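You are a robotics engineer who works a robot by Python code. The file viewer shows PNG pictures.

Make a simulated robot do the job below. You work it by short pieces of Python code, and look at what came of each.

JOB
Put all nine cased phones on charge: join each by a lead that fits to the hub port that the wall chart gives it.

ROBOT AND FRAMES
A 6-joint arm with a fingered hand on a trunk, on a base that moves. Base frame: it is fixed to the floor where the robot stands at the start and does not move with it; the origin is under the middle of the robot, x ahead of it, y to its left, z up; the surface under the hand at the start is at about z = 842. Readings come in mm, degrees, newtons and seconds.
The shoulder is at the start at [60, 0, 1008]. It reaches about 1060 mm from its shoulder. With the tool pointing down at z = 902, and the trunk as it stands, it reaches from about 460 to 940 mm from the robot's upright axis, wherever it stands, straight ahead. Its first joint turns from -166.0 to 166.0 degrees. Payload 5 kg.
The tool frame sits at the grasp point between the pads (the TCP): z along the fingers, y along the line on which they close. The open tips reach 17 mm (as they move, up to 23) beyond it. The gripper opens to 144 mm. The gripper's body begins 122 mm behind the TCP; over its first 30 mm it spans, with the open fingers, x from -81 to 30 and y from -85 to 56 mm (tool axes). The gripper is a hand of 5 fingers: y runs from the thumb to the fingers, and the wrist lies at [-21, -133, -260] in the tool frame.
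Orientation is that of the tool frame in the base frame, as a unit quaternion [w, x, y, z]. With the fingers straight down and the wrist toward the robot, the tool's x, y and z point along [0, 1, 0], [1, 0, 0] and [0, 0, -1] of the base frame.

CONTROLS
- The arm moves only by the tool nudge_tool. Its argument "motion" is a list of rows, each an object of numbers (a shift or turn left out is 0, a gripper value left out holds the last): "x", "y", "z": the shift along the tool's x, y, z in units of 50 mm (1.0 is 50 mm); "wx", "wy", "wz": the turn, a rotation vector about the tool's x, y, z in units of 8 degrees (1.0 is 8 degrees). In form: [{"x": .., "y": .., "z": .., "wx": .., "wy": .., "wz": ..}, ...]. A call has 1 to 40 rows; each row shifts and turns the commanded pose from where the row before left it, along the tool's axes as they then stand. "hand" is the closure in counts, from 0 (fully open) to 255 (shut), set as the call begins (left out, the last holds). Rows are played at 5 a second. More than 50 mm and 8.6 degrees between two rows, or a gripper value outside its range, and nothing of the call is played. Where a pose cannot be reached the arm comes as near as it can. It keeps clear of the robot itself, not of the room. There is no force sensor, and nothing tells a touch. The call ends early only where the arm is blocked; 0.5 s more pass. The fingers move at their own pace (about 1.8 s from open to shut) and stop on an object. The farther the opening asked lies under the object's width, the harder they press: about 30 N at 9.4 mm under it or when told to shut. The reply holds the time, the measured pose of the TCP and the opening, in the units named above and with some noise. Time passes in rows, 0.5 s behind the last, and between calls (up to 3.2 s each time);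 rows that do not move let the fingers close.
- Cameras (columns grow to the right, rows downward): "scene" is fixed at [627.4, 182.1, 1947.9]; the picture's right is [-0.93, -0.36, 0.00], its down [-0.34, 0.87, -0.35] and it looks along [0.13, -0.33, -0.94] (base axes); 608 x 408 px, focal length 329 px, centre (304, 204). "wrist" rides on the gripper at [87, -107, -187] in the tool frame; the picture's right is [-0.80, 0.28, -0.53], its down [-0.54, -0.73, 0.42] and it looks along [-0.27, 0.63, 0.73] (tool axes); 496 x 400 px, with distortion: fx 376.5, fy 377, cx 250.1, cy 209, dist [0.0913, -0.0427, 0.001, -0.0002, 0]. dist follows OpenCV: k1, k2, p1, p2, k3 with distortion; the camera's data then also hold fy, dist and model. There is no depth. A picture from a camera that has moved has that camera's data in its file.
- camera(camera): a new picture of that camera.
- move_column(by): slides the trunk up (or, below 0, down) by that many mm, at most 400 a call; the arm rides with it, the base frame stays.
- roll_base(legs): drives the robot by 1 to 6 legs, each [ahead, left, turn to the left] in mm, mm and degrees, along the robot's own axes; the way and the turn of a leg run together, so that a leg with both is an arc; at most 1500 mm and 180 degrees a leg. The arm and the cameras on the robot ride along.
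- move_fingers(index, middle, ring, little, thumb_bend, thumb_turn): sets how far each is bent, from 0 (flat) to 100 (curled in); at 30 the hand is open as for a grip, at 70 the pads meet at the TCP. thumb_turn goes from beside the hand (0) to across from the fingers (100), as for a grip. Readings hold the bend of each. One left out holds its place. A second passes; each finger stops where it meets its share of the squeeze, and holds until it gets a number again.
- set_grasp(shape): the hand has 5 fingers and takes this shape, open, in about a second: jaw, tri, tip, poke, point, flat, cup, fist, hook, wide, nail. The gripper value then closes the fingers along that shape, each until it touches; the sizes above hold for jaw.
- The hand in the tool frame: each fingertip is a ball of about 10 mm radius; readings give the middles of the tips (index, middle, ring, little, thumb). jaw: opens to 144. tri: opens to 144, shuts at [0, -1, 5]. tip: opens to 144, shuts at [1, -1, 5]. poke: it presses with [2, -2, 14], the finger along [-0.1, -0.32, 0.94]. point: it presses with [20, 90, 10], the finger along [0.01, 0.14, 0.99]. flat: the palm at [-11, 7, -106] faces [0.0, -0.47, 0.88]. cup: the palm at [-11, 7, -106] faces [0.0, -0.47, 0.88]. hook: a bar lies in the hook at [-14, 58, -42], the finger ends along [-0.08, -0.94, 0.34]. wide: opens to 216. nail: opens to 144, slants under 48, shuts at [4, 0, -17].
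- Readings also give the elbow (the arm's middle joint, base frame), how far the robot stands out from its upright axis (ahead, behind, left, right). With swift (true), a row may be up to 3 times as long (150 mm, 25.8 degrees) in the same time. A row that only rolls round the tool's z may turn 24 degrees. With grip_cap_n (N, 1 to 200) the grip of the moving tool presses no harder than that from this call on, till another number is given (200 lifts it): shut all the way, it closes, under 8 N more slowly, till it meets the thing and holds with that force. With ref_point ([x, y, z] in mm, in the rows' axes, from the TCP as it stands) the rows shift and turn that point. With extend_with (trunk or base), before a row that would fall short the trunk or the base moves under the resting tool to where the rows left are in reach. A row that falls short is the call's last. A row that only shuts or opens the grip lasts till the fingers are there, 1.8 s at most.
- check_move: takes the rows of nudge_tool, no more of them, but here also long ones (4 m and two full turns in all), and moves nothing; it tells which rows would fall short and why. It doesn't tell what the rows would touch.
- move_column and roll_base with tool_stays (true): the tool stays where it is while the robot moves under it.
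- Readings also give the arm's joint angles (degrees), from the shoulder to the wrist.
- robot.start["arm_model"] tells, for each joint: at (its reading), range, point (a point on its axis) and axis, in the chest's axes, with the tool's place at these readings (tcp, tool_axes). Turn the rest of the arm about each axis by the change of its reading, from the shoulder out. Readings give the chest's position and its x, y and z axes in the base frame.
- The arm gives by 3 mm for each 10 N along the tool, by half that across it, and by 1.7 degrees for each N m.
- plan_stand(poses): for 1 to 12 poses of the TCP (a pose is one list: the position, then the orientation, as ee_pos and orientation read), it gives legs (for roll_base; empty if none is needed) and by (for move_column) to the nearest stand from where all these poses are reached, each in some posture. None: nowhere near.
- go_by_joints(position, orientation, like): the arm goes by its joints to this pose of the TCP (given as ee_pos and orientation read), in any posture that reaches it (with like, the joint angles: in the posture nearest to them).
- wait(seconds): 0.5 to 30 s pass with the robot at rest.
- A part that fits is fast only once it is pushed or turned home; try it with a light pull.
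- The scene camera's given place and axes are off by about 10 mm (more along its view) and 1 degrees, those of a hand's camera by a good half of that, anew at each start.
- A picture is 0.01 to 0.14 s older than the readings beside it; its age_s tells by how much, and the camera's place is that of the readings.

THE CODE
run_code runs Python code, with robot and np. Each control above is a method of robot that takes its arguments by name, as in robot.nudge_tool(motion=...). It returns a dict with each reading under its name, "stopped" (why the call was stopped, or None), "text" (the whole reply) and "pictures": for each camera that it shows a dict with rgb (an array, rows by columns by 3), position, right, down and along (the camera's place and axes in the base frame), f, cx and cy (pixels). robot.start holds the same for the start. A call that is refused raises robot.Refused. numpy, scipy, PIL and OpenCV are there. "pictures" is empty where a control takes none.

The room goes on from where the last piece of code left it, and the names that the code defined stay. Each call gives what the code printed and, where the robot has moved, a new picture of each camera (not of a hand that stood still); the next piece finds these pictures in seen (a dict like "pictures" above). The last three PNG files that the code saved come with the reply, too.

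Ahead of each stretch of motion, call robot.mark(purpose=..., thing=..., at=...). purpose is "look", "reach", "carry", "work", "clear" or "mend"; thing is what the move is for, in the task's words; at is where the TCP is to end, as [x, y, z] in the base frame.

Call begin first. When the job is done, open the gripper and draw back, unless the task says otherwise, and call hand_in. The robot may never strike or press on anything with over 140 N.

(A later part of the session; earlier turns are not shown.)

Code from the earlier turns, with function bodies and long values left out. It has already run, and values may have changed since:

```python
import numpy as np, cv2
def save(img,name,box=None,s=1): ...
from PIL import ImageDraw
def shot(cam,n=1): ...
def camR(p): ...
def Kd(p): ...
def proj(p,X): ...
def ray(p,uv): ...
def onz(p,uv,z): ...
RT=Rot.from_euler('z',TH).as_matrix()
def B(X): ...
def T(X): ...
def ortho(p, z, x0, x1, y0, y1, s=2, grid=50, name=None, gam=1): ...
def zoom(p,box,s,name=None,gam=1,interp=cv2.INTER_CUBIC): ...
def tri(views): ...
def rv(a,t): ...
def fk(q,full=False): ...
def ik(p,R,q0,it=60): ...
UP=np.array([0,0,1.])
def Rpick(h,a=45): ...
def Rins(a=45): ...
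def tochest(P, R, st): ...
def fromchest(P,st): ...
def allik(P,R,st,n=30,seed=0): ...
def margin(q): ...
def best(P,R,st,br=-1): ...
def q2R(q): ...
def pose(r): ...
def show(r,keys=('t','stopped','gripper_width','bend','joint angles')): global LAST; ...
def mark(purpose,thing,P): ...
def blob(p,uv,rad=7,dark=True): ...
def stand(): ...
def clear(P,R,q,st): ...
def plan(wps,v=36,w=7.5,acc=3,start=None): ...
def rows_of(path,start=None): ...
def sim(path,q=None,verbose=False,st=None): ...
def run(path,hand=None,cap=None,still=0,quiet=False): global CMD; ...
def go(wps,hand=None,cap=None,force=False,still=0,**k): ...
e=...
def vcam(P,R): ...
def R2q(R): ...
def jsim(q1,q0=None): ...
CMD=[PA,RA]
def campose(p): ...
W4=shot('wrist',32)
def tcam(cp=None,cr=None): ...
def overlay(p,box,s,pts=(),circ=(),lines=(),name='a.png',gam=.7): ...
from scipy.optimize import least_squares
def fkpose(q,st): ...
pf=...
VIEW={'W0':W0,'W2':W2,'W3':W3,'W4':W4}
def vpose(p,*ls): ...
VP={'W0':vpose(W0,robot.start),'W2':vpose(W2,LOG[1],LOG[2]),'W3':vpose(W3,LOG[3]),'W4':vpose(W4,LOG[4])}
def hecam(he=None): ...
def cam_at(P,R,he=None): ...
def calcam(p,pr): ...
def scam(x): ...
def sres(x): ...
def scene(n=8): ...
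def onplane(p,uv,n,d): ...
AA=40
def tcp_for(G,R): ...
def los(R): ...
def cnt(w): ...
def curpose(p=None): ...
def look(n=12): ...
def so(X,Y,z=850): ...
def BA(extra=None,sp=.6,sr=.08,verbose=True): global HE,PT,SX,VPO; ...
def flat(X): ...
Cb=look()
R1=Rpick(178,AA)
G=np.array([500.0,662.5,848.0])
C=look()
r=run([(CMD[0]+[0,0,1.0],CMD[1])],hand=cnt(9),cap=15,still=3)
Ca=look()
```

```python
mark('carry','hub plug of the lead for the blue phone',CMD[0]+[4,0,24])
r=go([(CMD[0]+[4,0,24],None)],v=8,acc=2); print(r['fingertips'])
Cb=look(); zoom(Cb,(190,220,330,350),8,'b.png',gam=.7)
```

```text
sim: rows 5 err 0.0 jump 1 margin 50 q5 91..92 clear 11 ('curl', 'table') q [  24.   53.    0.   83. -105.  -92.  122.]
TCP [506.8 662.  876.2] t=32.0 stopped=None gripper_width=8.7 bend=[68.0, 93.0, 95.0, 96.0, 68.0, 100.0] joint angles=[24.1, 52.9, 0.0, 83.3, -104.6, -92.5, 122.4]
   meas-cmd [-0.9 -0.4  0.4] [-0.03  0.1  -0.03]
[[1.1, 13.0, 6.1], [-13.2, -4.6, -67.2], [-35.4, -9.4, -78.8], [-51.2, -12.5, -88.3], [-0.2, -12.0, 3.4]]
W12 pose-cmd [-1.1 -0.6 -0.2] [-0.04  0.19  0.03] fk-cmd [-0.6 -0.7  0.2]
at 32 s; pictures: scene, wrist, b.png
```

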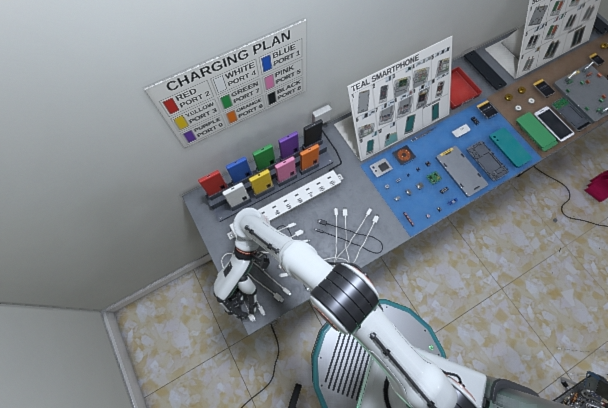

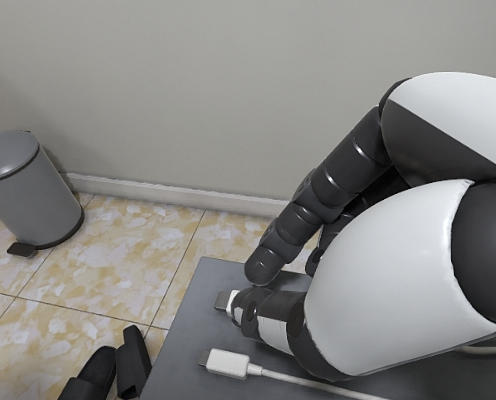

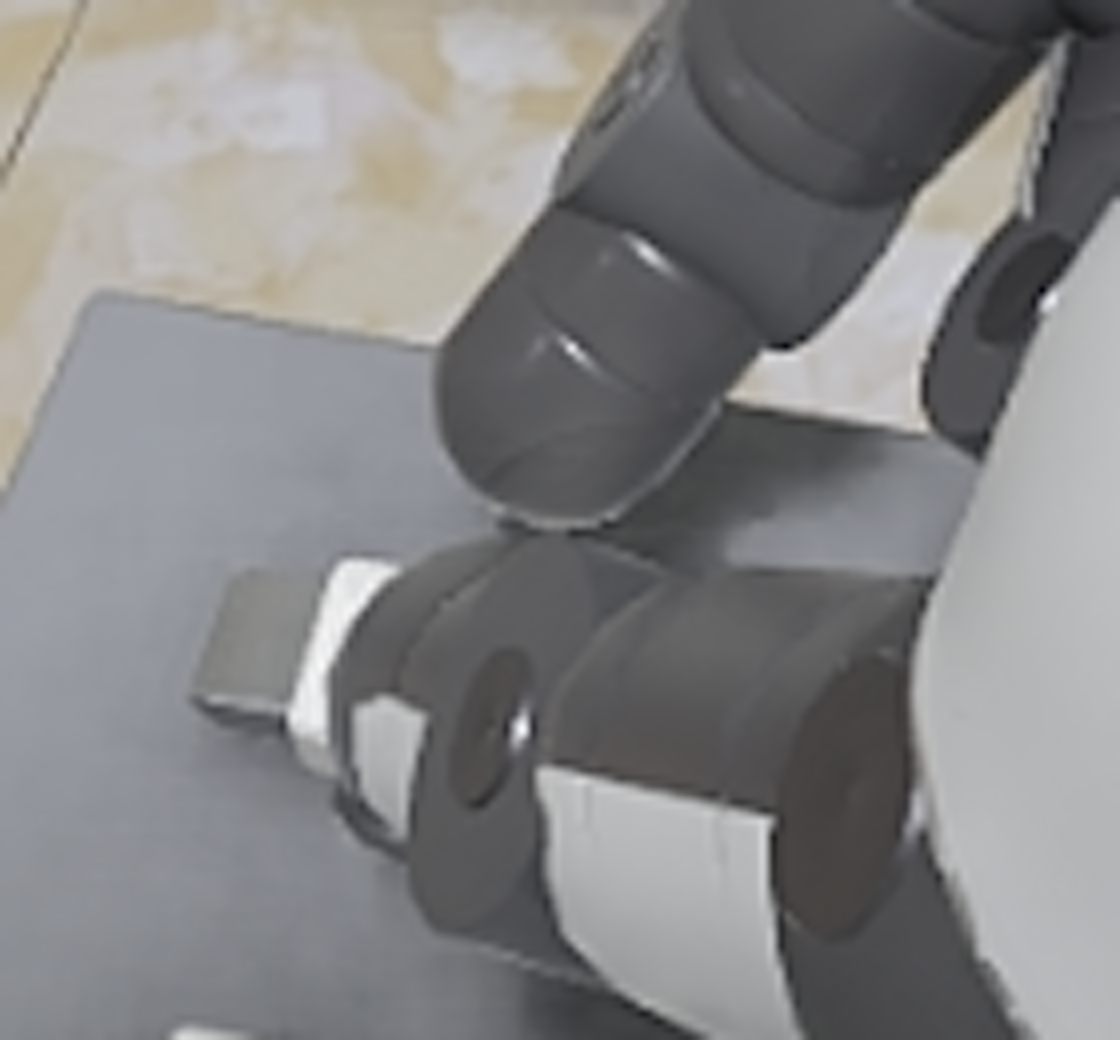

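```python
t=hecam()
for n,uv,x in [('nail mid',(273,251.5),2.7),('nail corner a',(267.5,244),8.5),('nail corner a',(267.5,244),6),('nail corner b',(281,254.6),-3),('idx DIP pin',(288,197),12),('idx PIP pin',(323,148),14),('thumb IP pin',(238,378),15),('thumb nail',(238.7,318),9)]:
    print(n,onplane(t,uv,(1,0,0),x))
ft=np.array([[2.7,26.3,-16.0],[2.9,-27.5,-17.5]])
circ=[(proj(t,f),377*10/((f-t['position'])@t['along'])) for f in ft]
overlay(W4,(255,215,315,265),22,circ=circ,name='a.png',gam=.5)
overlay(W4,(215,285,300,400),12,circ=circ,name='b.png',gam=.5)
ortho(Cb,848.7,460,530,615,695,12,grid=5,name='c.png',gam=.7)
```

```text
nail mid [ 2.7  19.98 -6.31]
nail corner a [ 8.5  21.05 -8.05]
nail corner a [ 6.   25.12 -2.75]
nail corner b [-3.   21.28 -6.41]
idx DIP pin [ 12.    48.76 -22.34]
idx PIP pin [ 14.    69.81 -50.73]
thumb IP pin [ 15.   -62.04 -34.08]
thumb nail [  9.   -26.15  -3.68]
at 32 s; pictures: a.png, b.png, c.png
```

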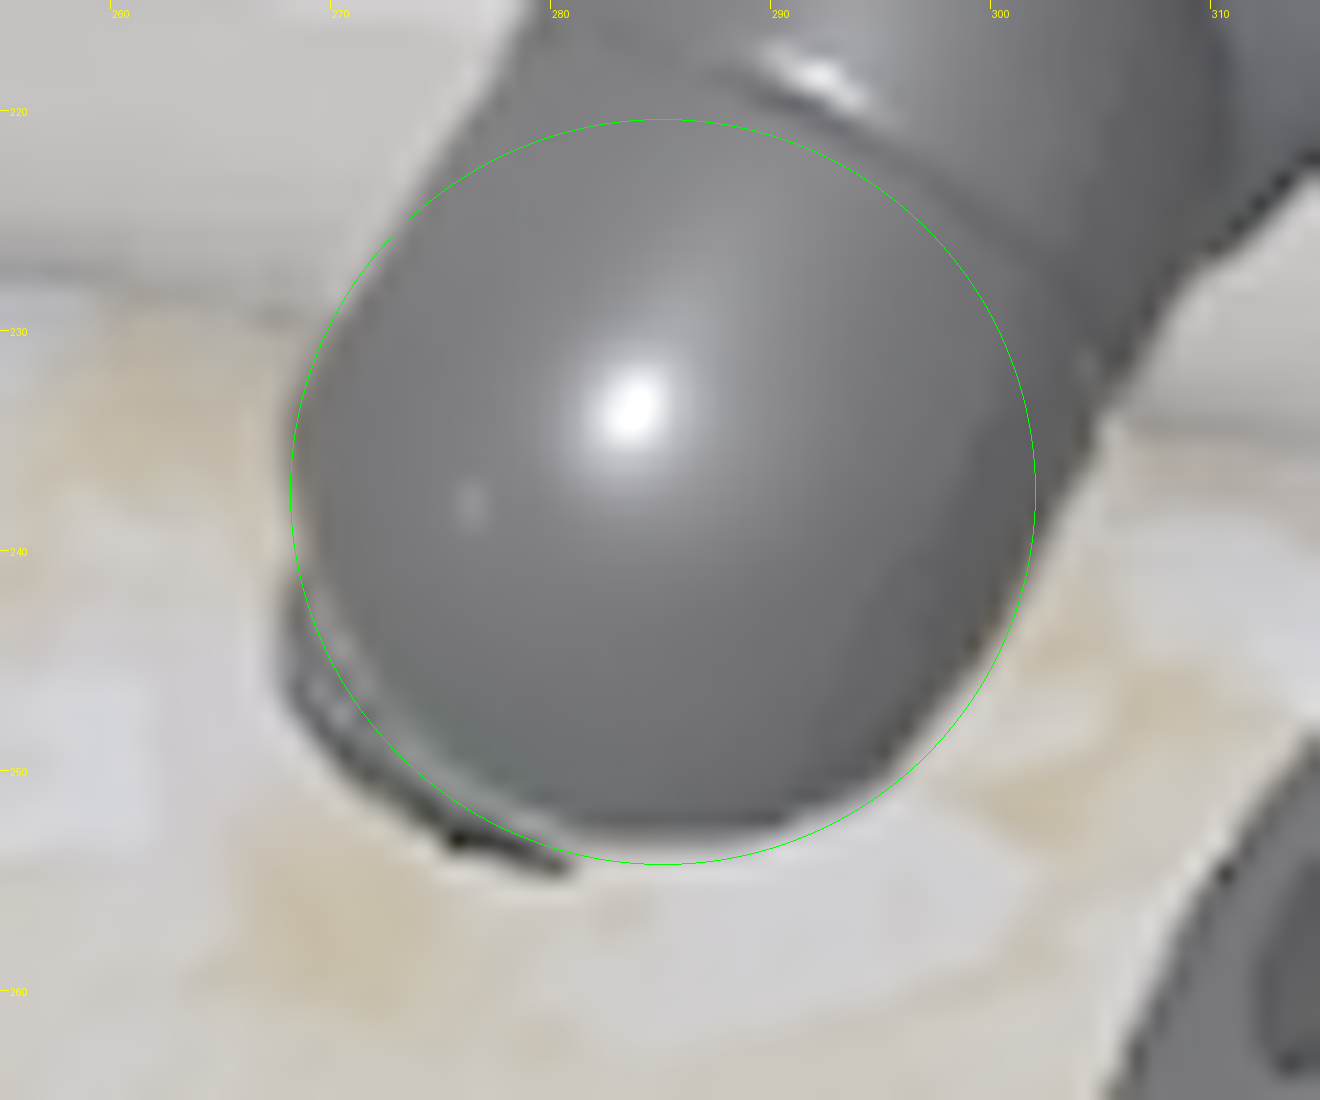

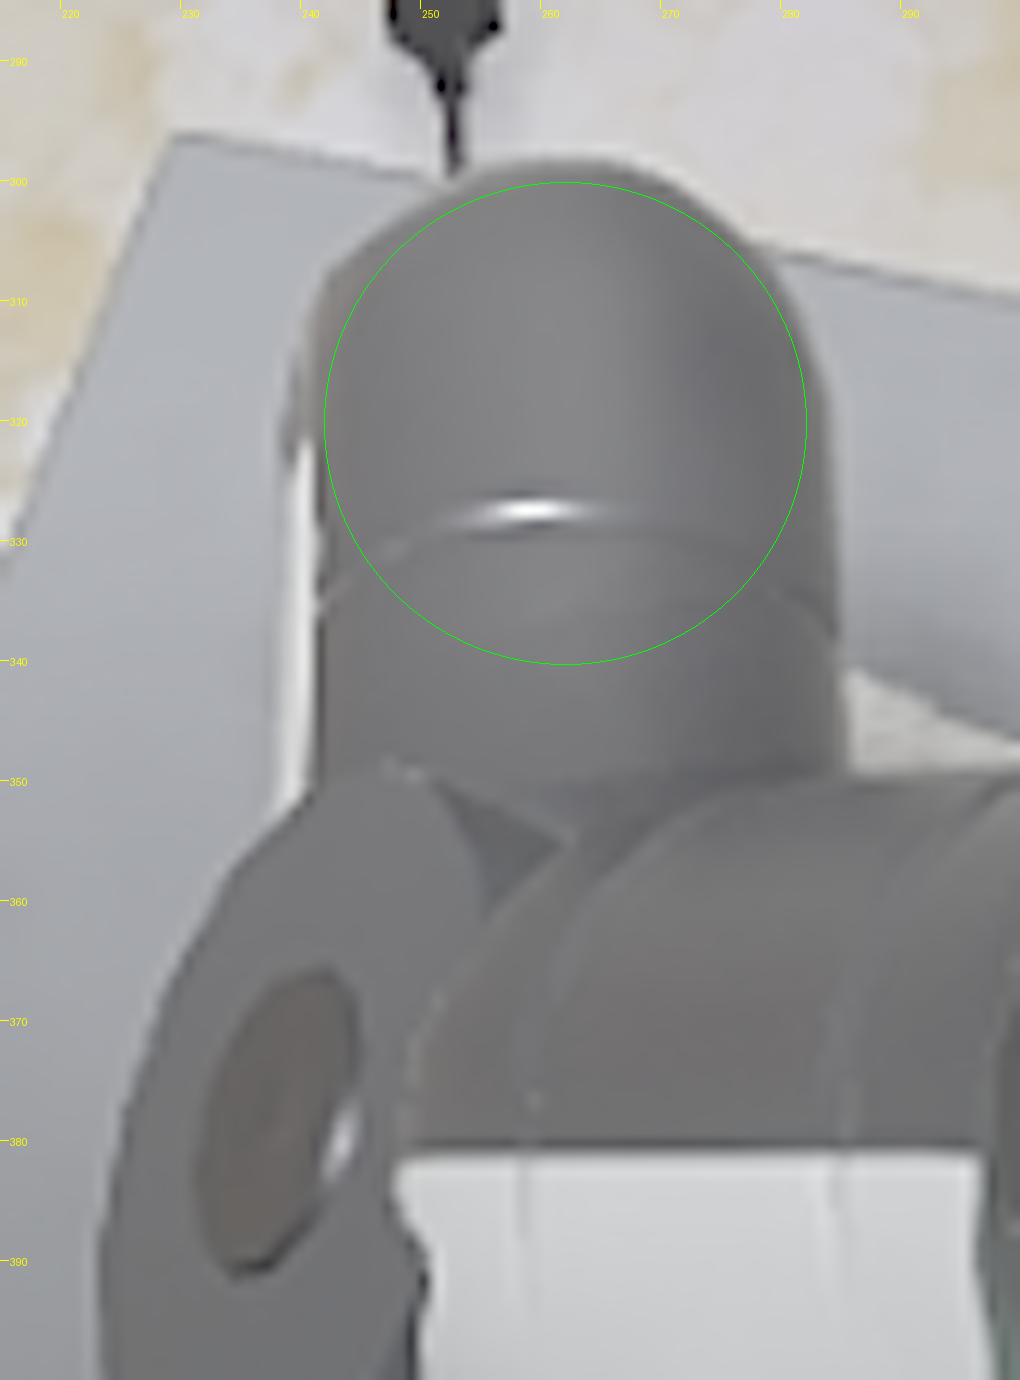

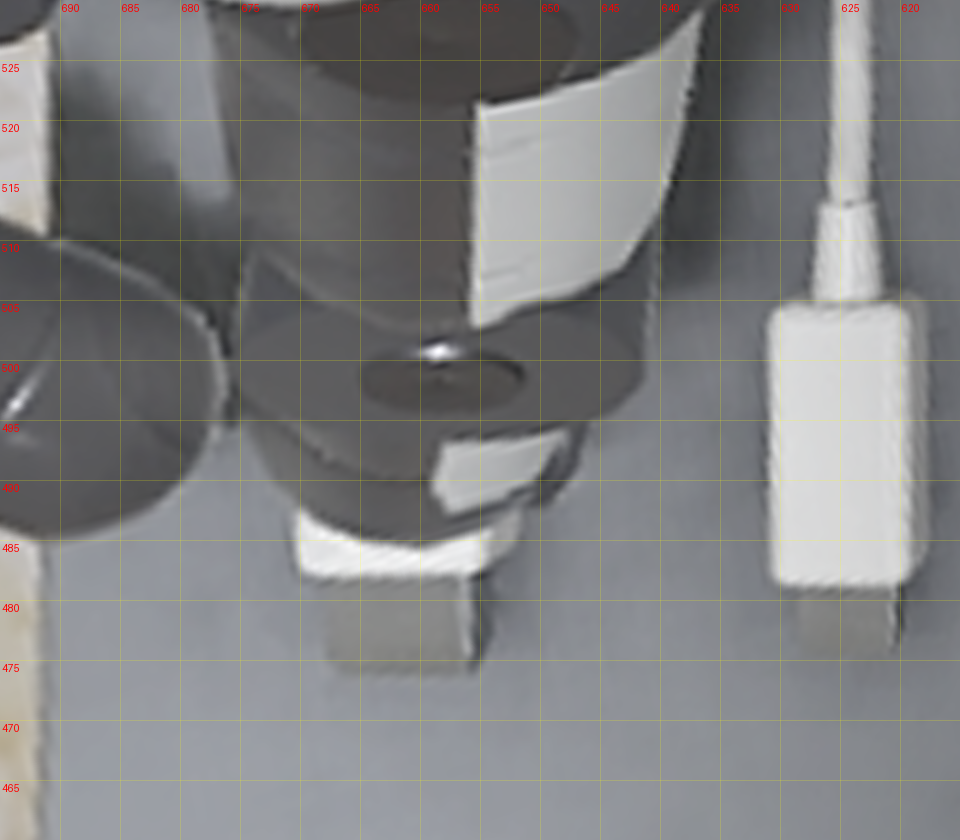

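```python
GT=np.array([2.8,0,-16.7]); AA=30; ZT=842.
R1=Rpick(178.5,AA); G=np.array([499.0,663.0,851.0])
mark('mend','hub plug of the lead for the blue phone',tcp_for(G,R1))
r=robot.set_grasp(shape='nail'); show(r)
p1=plan([(tcp_for(G+[0,1.5,34],R1),R1)],v=3,w=1.6,acc=2)
p2=plan([(tcp_for(G+[0,1.5,8],R1),R1),(tcp_for(G,R1),R1)],v=6,acc=2,start=p1[-1])
print(len(p1),len(p2)); sim(p1+p2)
r=run(p1+p2,hand=cnt(22))
print(r['fingertips'])
C=look(); zoom(C,(180,200,340,360),8,'b.png',gam=.7)
```

```text
TCP [506.7 661.9 876. ] t=32.9 stopped=None gripper_width=136.0 bend=[31.0, 93.0, 95.0, 96.0, 33.0, 98.0] joint angles=[24.1, 52.9, 0.0, 83.3, -104.6, -92.5, 122.4]
8 7
  sim: rows 15 err 0.0 jump 2 margin 51 q5 76..91 clear 6 ('curl2', 'table') q [  23.   49.    0.   94. -108.  -76.  105.]
TCP [494.1 664.3 838.6] t=36.6 stopped=None gripper_width=22.9 bend=[72.0, 93.0, 95.0, 96.0, 50.0, 100.0] joint angles=[22.5, 48.1, 0.0, 94.1, -108.4, -76.0, 105.7]
   meas-cmd [1.  1.2 3.5] [-0.13 -0.2  -0.22]
[[3.9, 21.6, -16.5], [-11.9, -5.3, -65.7], [-35.0, -10.5, -78.3], [-52.1, -12.6, -87.1], [4.4, -21.1, -19.0]]
W13 pose-cmd [-0.2  1.   3.2] [-0.15 -0.21 -0.25] fk-cmd [1.4 0.4 4.2]
at 37 s; pictures: scene, wrist, b.png
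```

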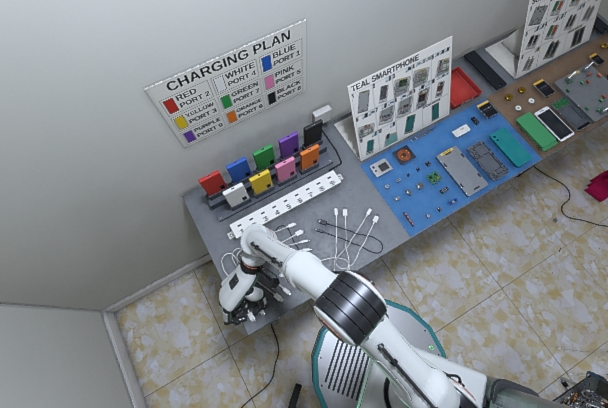

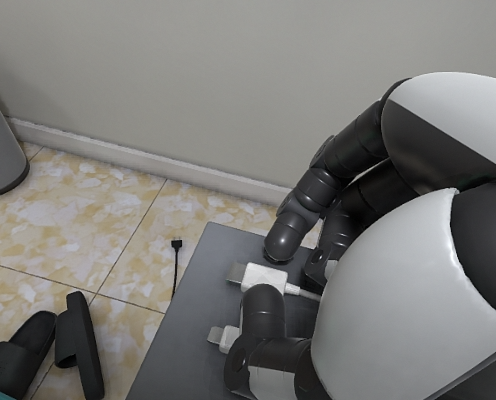

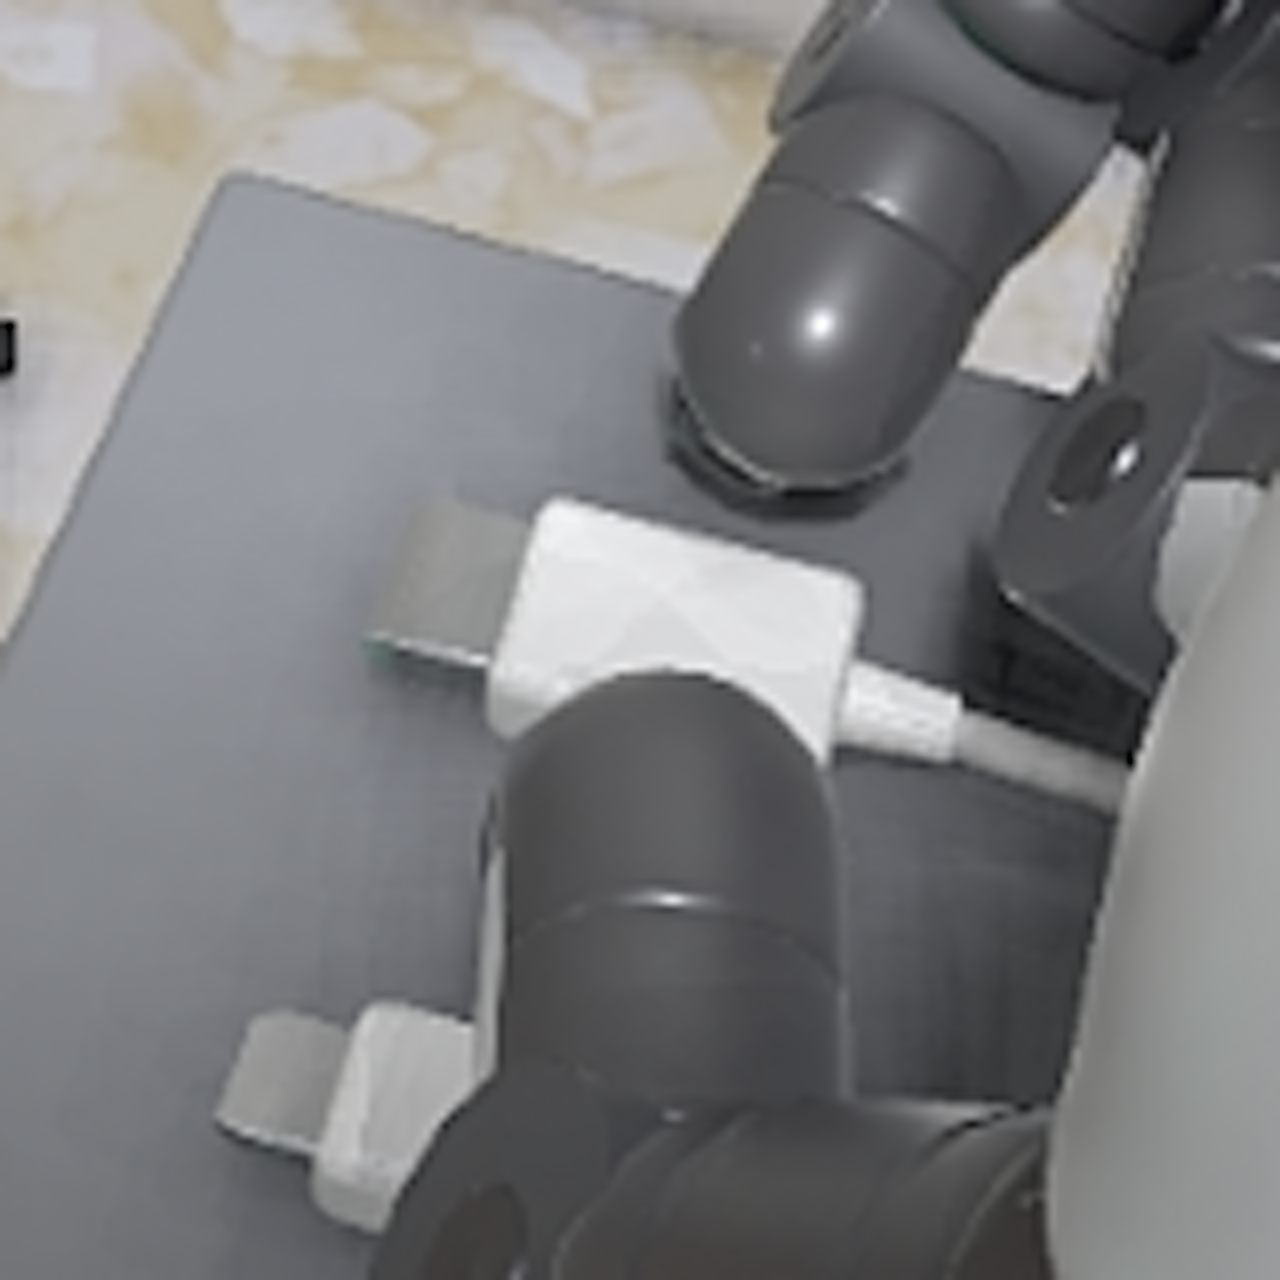

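```python
r=run([(CMD[0]+[0,0,.5],CMD[1])],hand=255,cap=5,still=4); print(r['fingertips'])
Ca=look(); zoom(Ca,(200,215,340,345),8,'a.png',gam=.7)
```

```text
TCP [493.9 664.6 838.2] t=38.6 stopped=None gripper_width=10.0 bend=[74.0, 100.0, 100.0, 100.0, 52.0, 100.0] joint angles=[22.5, 48.1, 0.0, 94.2, -108.4, -75.9, 105.6]
   meas-cmd [0.8 1.5 2.6] [-0.13 -0.2  -0.22]
[[3.5, 13.7, -15.8], [-11.9, -5.0, -81.0], [-36.7, -8.7, -90.0], [-53.4, -8.9, -98.0], [4.9, -16.7, -18.3]]
W14 pose-cmd [-0.5  1.3  2.3] [-0.13 -0.22 -0.25] fk-cmd [0.9 0.3 3.2]
at 39 s; pictures: scene, wrist, a.png
```

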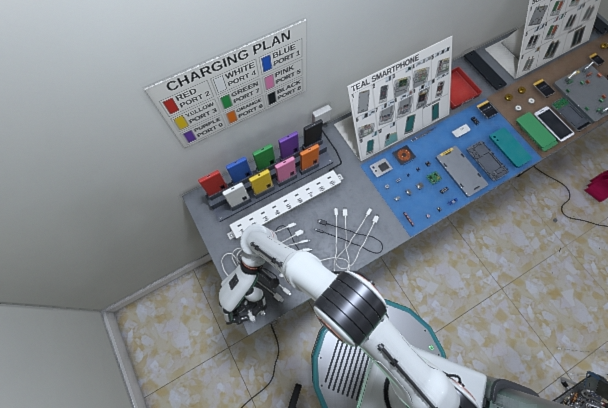

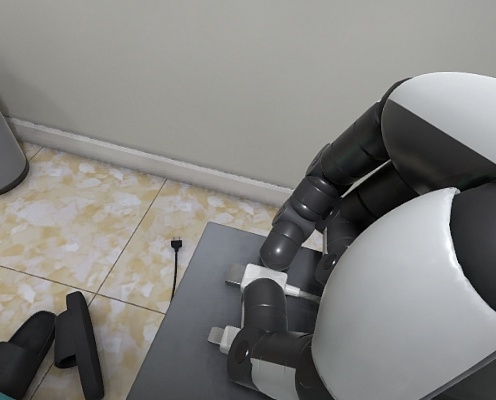

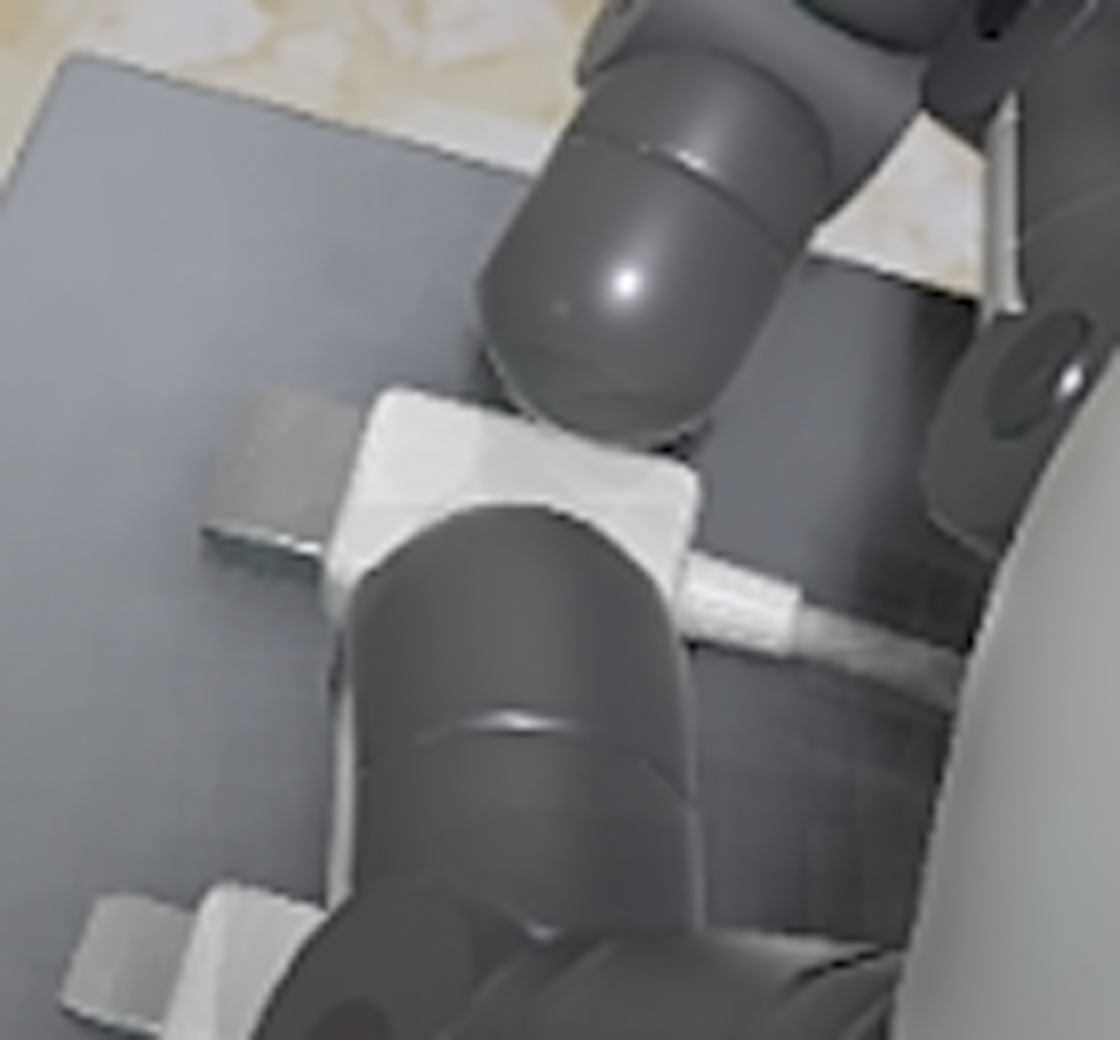

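```python
mark('carry','hub plug of the lead for the blue phone',CMD[0]+[0,0,24])
r=go([(CMD[0]+[0,0,24],None)],v=8,acc=2); print(r['fingertips'])
Cb=look(); zoom(Cb,(200,215,340,345),8,'b.png',gam=.7)
```

```text
sim: rows 5 err 0.0 jump 1 margin 52 q5 77..78 clear 9 ('curl2', 'table') q [  23.   46.    0.   95. -109.  -78.  108.]
TCP [491.9 662.9 858.5] t=39.9 stopped=None gripper_width=8.1 bend=[74.0, 97.0, 99.0, 100.0, 52.0, 100.0] joint angles=[22.7, 45.5, 0.0, 95.2, -108.3, -77.6, 107.2]
   meas-cmd [-1.1 -0.3 -1.1] [ 0.21 -0.08 -0.2 ]
[[5.0, 13.9, -15.0], [-12.3, -5.6, -76.6], [-36.3, -7.9, -87.4], [-52.0, -10.6, -95.2], [4.2, -16.3, -18.2]]
W15 pose-cmd [-1.5 -0.9  0.2] [ 0.2  -0.06 -0.14] fk-cmd [-0.5 -1.2  1. ]
at 40 s; pictures: scene, wrist, b.png
```

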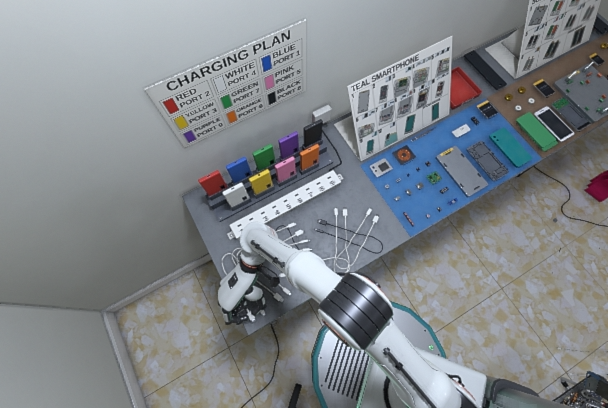

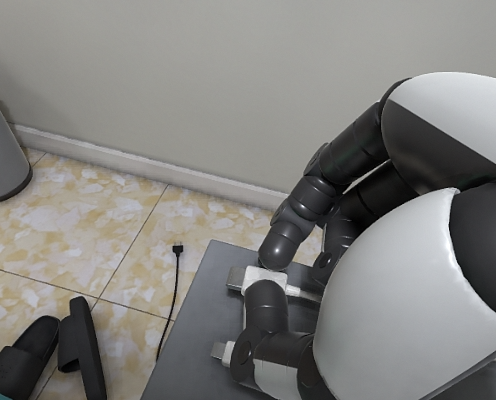

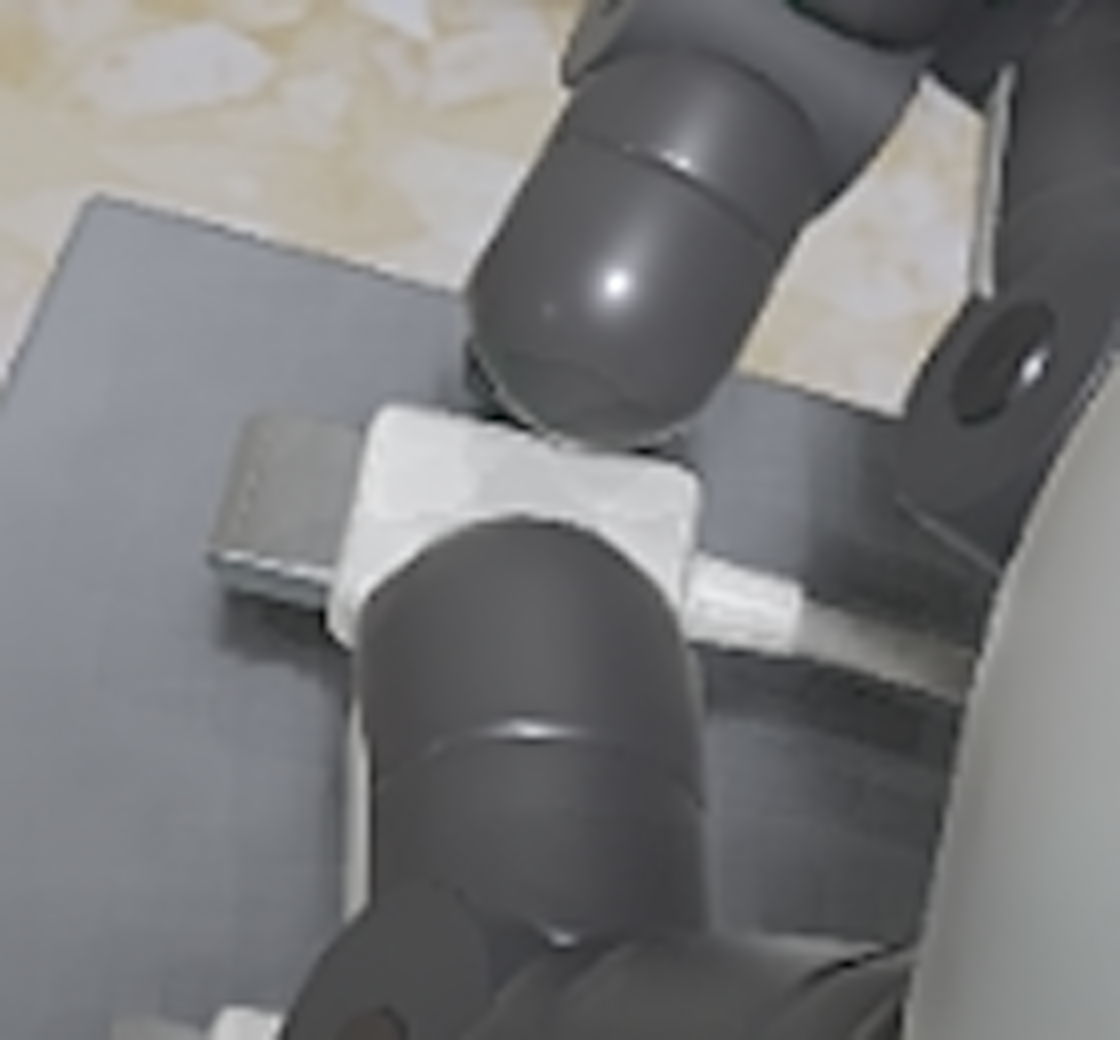

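```python
GRIP0=Cb
mark('carry','hub plug of the lead for the blue phone',(750,558,915))
r=go([(CMD[0]+[30,-12,28],Rpick(179,20))],hand=255,cap=12,v=14,w=3,acc=2); print(r['fingertips'])
Cb=look(24); overlay(Cb,(215,235,315,320),14,name='b.png',gam=.8)
```

```text
sim: rows 5 err 0.0 jump 2 margin 49 q5 72..77 clear 33 ('curl2', 'table') q [  23.   39.    0.   98. -112.  -72.  102.]
TCP [522.2 652.1 886.4] t=41.2 stopped=None gripper_width=8.0 bend=[74.0, 100.0, 100.0, 100.0, 52.0, 100.0] joint angles=[23.3, 38.9, 0.0, 98.1, -111.8, -71.8, 101.8]
   meas-cmd [-0.8  1.  -1.2] [-0.2   0.12  0.04]
[[3.8, 14.9, -14.6], [-12.1, -3.8, -82.3], [-35.2, -5.8, -92.1], [-51.6, -7.9, -99.7], [4.2, -16.3, -18.2]]
W16 pose-cmd [-1.2  0.2 -0.4] [-0.2   0.14 -0.01] fk-cmd [-1.1 -1.1  0.6]
at 41 s; pictures: scene, wrist, b.png
```

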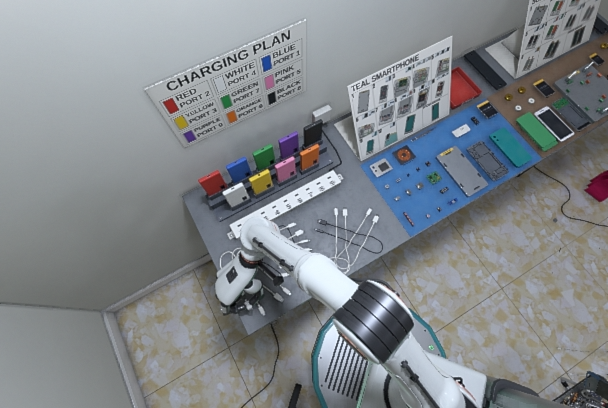

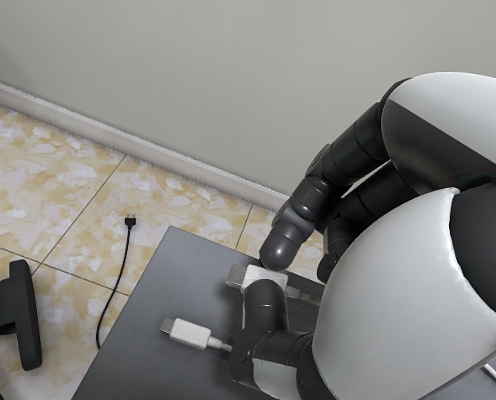

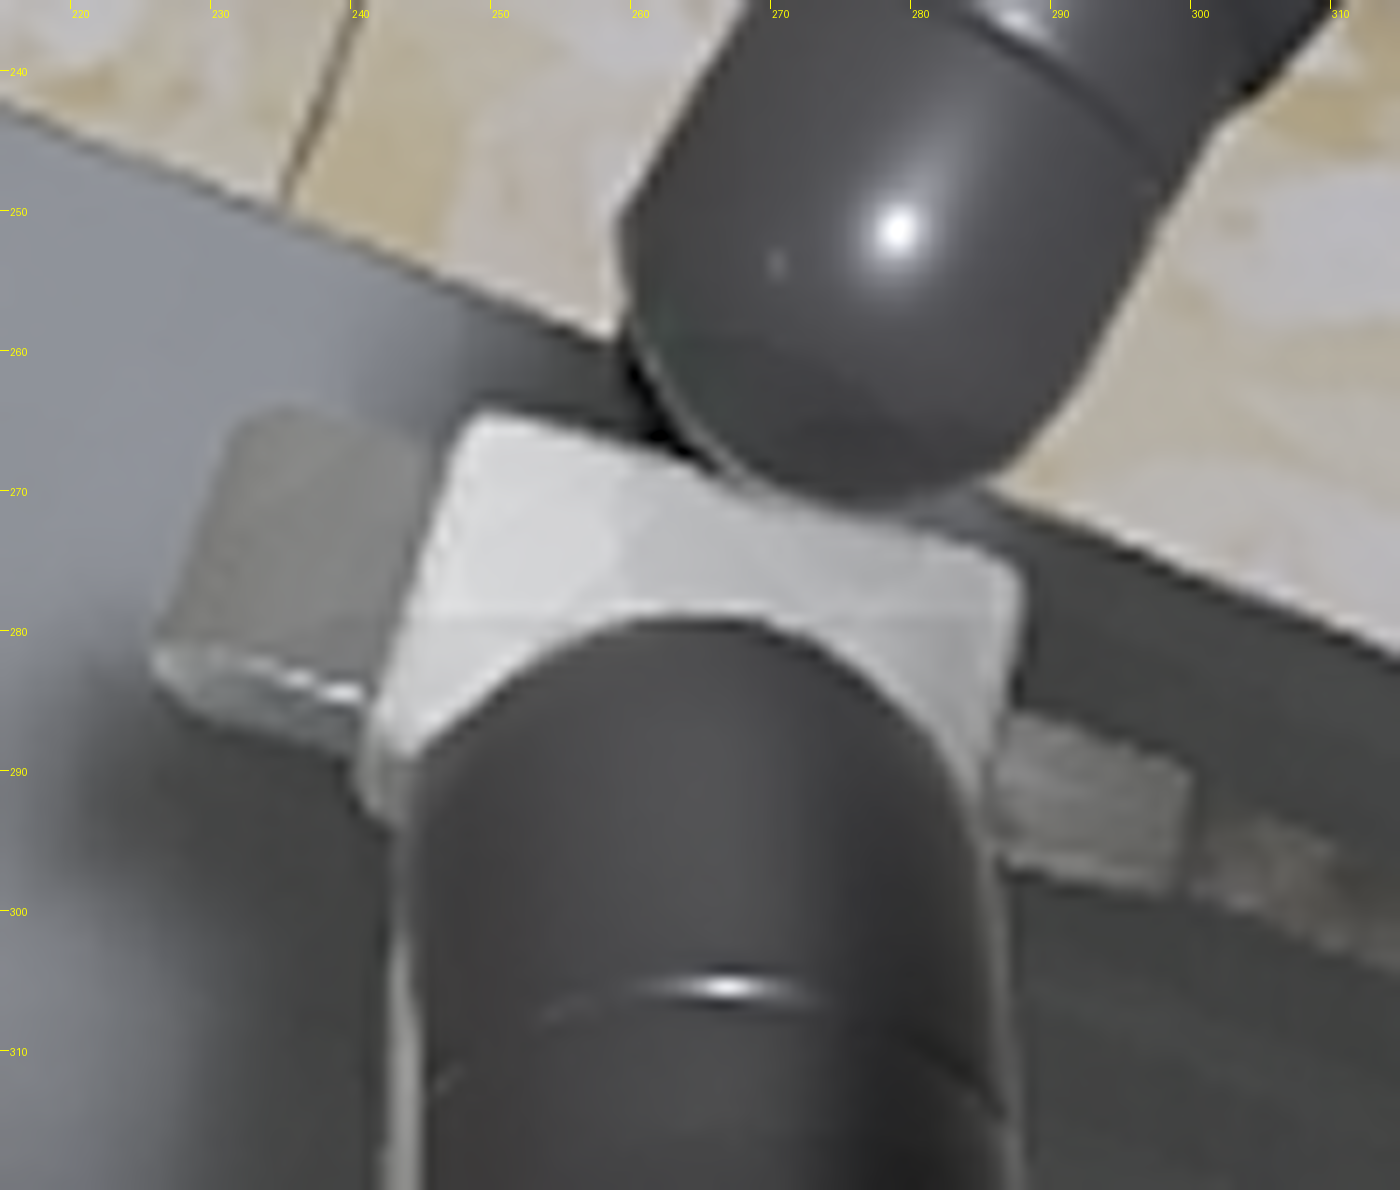

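```python
from scipy.spatial import ConvexHull
from scipy.ndimage import map_coordinates, gaussian_filter
from matplotlib.path import Path as MPath
_sp=np.array([[np.cos(a)*np.cos(b),np.sin(a)*np.cos(b),np.sin(b)] for a in np.linspace(0,2*np.pi,16,endpoint=False) for b in np.linspace(-np.pi/2,np.pi/2,9)])
def rbox(u0,u1,W,Tk,r):
    c=np.array([[u,v,w] for u in(u0+r,u1-r) for v in(-W/2+r,W/2-r) for w in(-Tk/2+r,Tk/2-r)]); return (c[:,None]+r*_sp[None]).reshape(-1,3)
def ring(u,W,Tk,r):
    a=np.linspace(0,2*np.pi,24,endpoint=False); r=min(r,Tk/2,W/2)
    return np.array([[u,sv*(W/2-r)+r*np.cos(t),sw*(Tk/2-r)+r*np.sin(t)] for sv in(-1,1) for sw in(-1,1) for t in a])
DIM={'A':dict(Lb=24,Wb=15.5,Tb=7.5,rb=1.1,Ls=9,Ws=12,Ts=4.5,rs=.5,ch=2,cd=.9,Lo=8,r0=2.8,r1=2.2),
     'C':dict(Lb=24,Wb=11.5,Tb=6.5,rb=1.1,Ls=7,Ws=8.3,Ts=2.5,rs=1.2,ch=1.5,cd=.6,Lo=8,r0=2.8,r1=2.2),
     'R':dict(Lb=24,Wb=9,Tb=8,rb=1.1,Ls=9,Ws=5,Ts=5,rs=2.5,ch=1.5,cd=.7,Lo=8,r0=2.8,r1=2.2)}
def parts(d):
    return [rbox(-d['Lb'],0,d['Wb'],d['Tb'],d['rb']),
      np.r_[ring(0,d['Ws'],d['Ts'],d['rs']),ring(d['Ls']-d['ch'],d['Ws'],d['Ts'],d['rs']),ring(d['Ls'],d['Ws']-2*d['cd'],d['Ts']-2*d['cd'],max(.2,d['rs']-d['cd']))],
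      np.r_[ring(-d['Lb'],2*d['r0'],2*d['r0'],9),ring(-d['Lb']-d['Lo'],2*d['r1'],2*d['r1'],9)]]
def sil(cam,V3,step=1.0):
    "silhouette samples: vertex index pairs, weights, normals"
    uv=proj(cam,V3); h=ConvexHull(uv).vertices; a=h; b=np.roll(h,-1); L=np.linalg.norm(uv[b]-uv[a],axis=1); c=np.r_[0,np.cumsum(L)]
    s=np.arange(0,c[-1],step); i=np.clip(np.searchsorted(c,s,'right')-1,0,len(a)-1); w=(s-c[i])/L[i]
    d=(uv[b]-uv[a])[i]/L[i][:,None]; n=np.c_[d[:,1],-d[:,0]]
    return a[i],b[i],w,uv[a[i]]*(1-w[:,None])+uv[b[i]]*w[:,None],n,uv[h]
def fingermask(ft,grow=1.2):
    t=hecam(); polys=[]
    for f,back,r in((np.array(ft[0]),np.array([0,22,-7.]),10.2),(np.array(ft[4]),np.array([0,-34,-16.5]),11.3)):
        if f[2]>-8: back=np.array([0,10,-22.]) if f[1]>0 else np.array([10,-15,-34.])
        uv=proj(t,np.r_[f+(r+grow)*_sp,f+back+(r+2+grow)*_sp]); polys.append(uv[ConvexHull(uv).vertices])
    return polys
def edges(img,uv,n,rng):
    ts=np.arange(-rng-1,rng+1.01,.25); P=uv[:,None]+ts[None,:,None]*n[:,None]; tn=np.c_[-n[:,1],n[:,0]]
    pr=sum(np.stack([map_coordinates(img[...,c],[(P+k*tn[:,None])[...,1]-.5,(P+k*tn[:,None])[...,0]-.5],order=3,prefilter=False,mode='nearest') for c in range(3)],-1) for k in(-.7,0,.7))/3
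    g=np.linalg.norm(pr[:,4:]-pr[:,:-4],axis=-1)/np.sqrt(3); tt=ts[2:-2]
    gi=g*np.exp(-.5*(tt/(rng*.9))**2); j=np.clip(gi.argmax(1),1,len(tt)-2); k=np.arange(len(j))
    for _ in range(3): j=np.clip(j+np.where(g[k,j+1]>g[k,j],1,np.where(g[k,j-1]>g[k,j],-1,0)),1,len(tt)-2)
    den=g[k,j-1]-2*g[k,j]+g[k,j+1]; off=np.clip(.5*(g[k,j-1]-g[k,j+1])/np.where(den<-1e-6,den,-1e-6),-.5,.5)
    return tt[j]+off*.25,g[k,j]*(np.abs(tt[j])<=rng)
def fitmodel(views,x0,posefn,prior,kind,dims=(),its=(4,3,2,1.5,1.2),masks=None,gmin=5):
    "views: list of (cam,img,maskpolys); posefn(x,i)->(origin,R) in the camera's frame of reference"
    x=np.r_[x0,[DIM[kind][k] for k in dims]].astype(float); n=len(x0)
    def geo(x): return parts({**DIM[kind],**dict(zip(dims,x[n:]))})
    for rng in its:
        data=[]; G_=geo(x)
        for vi,(cam,img,mk) in enumerate(views):
            o,R=posefn(x[:n],vi); S=[sil(cam,V@R.T+o) for V in G_]; body=MPath(S[0][5])
            for pi,(a,b,w,uv,nn,poly) in enumerate(S):
                ok=np.ones(len(w),bool)
                for m in mk: ok&=~MPath(m).contains_points(uv)
                if pi>0: ok&=~(body.contains_points(uv,radius=3)|body.contains_points(uv,radius=-3))
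                if pi==0: ok&=~(MPath(S[2][5]).contains_points(uv,radius=3)|MPath(S[2][5]).contains_points(uv,radius=-3))
                if pi==2: ok&=np.abs(nn@((proj(cam,o)-proj(cam,o-R[:,0]*10))/np.linalg.norm(proj(cam,o)-proj(cam,o-R[:,0]*10))))<.6
                if not ok.any(): continue
                t,g=edges(img,uv[ok],nn[ok],rng); wt=np.clip((g-gmin)/25,0,1)**.5
                data.append((vi,pi,a[ok],b[ok],w[ok],uv[ok]+t[:,None]*nn[ok],nn[ok],wt))
        def res(x):
            G_=geo(x) if dims else G0; out=[]
            for vi,pi,a,b,w,tg,nn,wt in data:
                o,R=posefn(x[:n],vi); p=G_[pi][a]*(1-w[:,None])+G_[pi][b]*w[:,None]
                out.append(((proj(views[vi][0],p@R.T+o)-tg)*nn).sum(1)*wt/.35)
            return np.concatenate(out)
        G0=G_
        def full(x):
            r=res(x); r=np.sign(r)*np.sqrt(np.log1p(r*r))*.6
            return np.r_[r,prior(x[:n]),[(v-DIM[kind][k])/1.0 for k,v in zip(dims,x[n:])]]
        s=least_squares(full,x,method='lm',diff_step=None,x_scale=1.0); x=s.x
    sd=np.sqrt(np.diag(np.linalg.pinv(s.jac.T@s.jac))); r=res(x)
    return x,sd,float(np.median(np.abs(r[r!=0]))*.35),data
def drawplug(c,cam,o,R,kind,name='a.png',box=None,s=12,data=None,extra=(),gam=.8,dim=None):
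    L=[]
    for V in parts(dim or DIM[kind]):
        p=sil(cam,V@R.T+o)[5]; L.append(np.r_[p,p[:1]].tolist())
    m=proj(cam,o-R[:,0]*8); box=box or (max(0,int(m[0])-50),max(0,int(m[1])-40),min(496,int(m[0])+50),min(400,int(m[1])+40))
    im=overlay(c,box,s,lines=L+list(extra),name=None,gam=gam); d=ImageDraw.Draw(im)
    for dd in data or []:
        for (x,y),w in zip(dd[5],dd[7]):
            if w>0: x=(x-box[0])*s; y=(y-box[1])*s; d.ellipse([x-1.5,y-1.5,x+1.5,y+1.5],fill='cyan')
    if name: im.save(name)
    return im
def flatR(h):
    h=np.radians(h); u=np.array([np.cos(h),np.sin(h),0]); v=np.cross(u,UP); return np.c_[u,v,np.cross(u,v)]   # v to the right of the tip = tool +y ; third axis points down
# size of the A plug from the views in which it lay flat
vs=[]
for k,ft in (('W6',[[1.5,24.1,5.6]]*4+[[1.4,-25.1,4.1]]),('W13',[[3.9,21.6,-16.5]]*4+[[4.4,-21.1,-19.0]]),('W10',[[1,21.4,6.1]]*4+[[1.7,-20.8,3.5]])):
    vs.append((cam_at(*VP[k]),VIEW[k]['f32'],fingermask(ft,2)))
pf=lambda x,i:(B([x[3*i],x[3*i+1],845.7]),RT@flatR(x[3*i+2]))
x0=[483.3,664.3,178,482.3,663.5,178.5,483.8,663,178]
dims=('Lb','Wb','Tb','Ls','Ws','r0','r1')
x,sd,e,data=fitmodel(vs,x0,pf,lambda x:(x-x0)/3,'A',dims); print(x,sd,e)
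dA={**DIM['A'],**dict(zip(dims,x[9:]))}
for i,k in enumerate(('W6','W13')): drawplug(VIEW[k],vs[i][0],*pf(x,i),'A','ab'[i]+'.png',data=[d for d in data if d[0]==i],dim=dA)
```

```text
Traceback (most recent call last):
  File "code34", line 4, in <module>
    from matplotlib.path import Path as MPath
ModuleNotFoundError: No module named 'matplotlib'
at 41 s; pictures: none, as the robot has not moved
```

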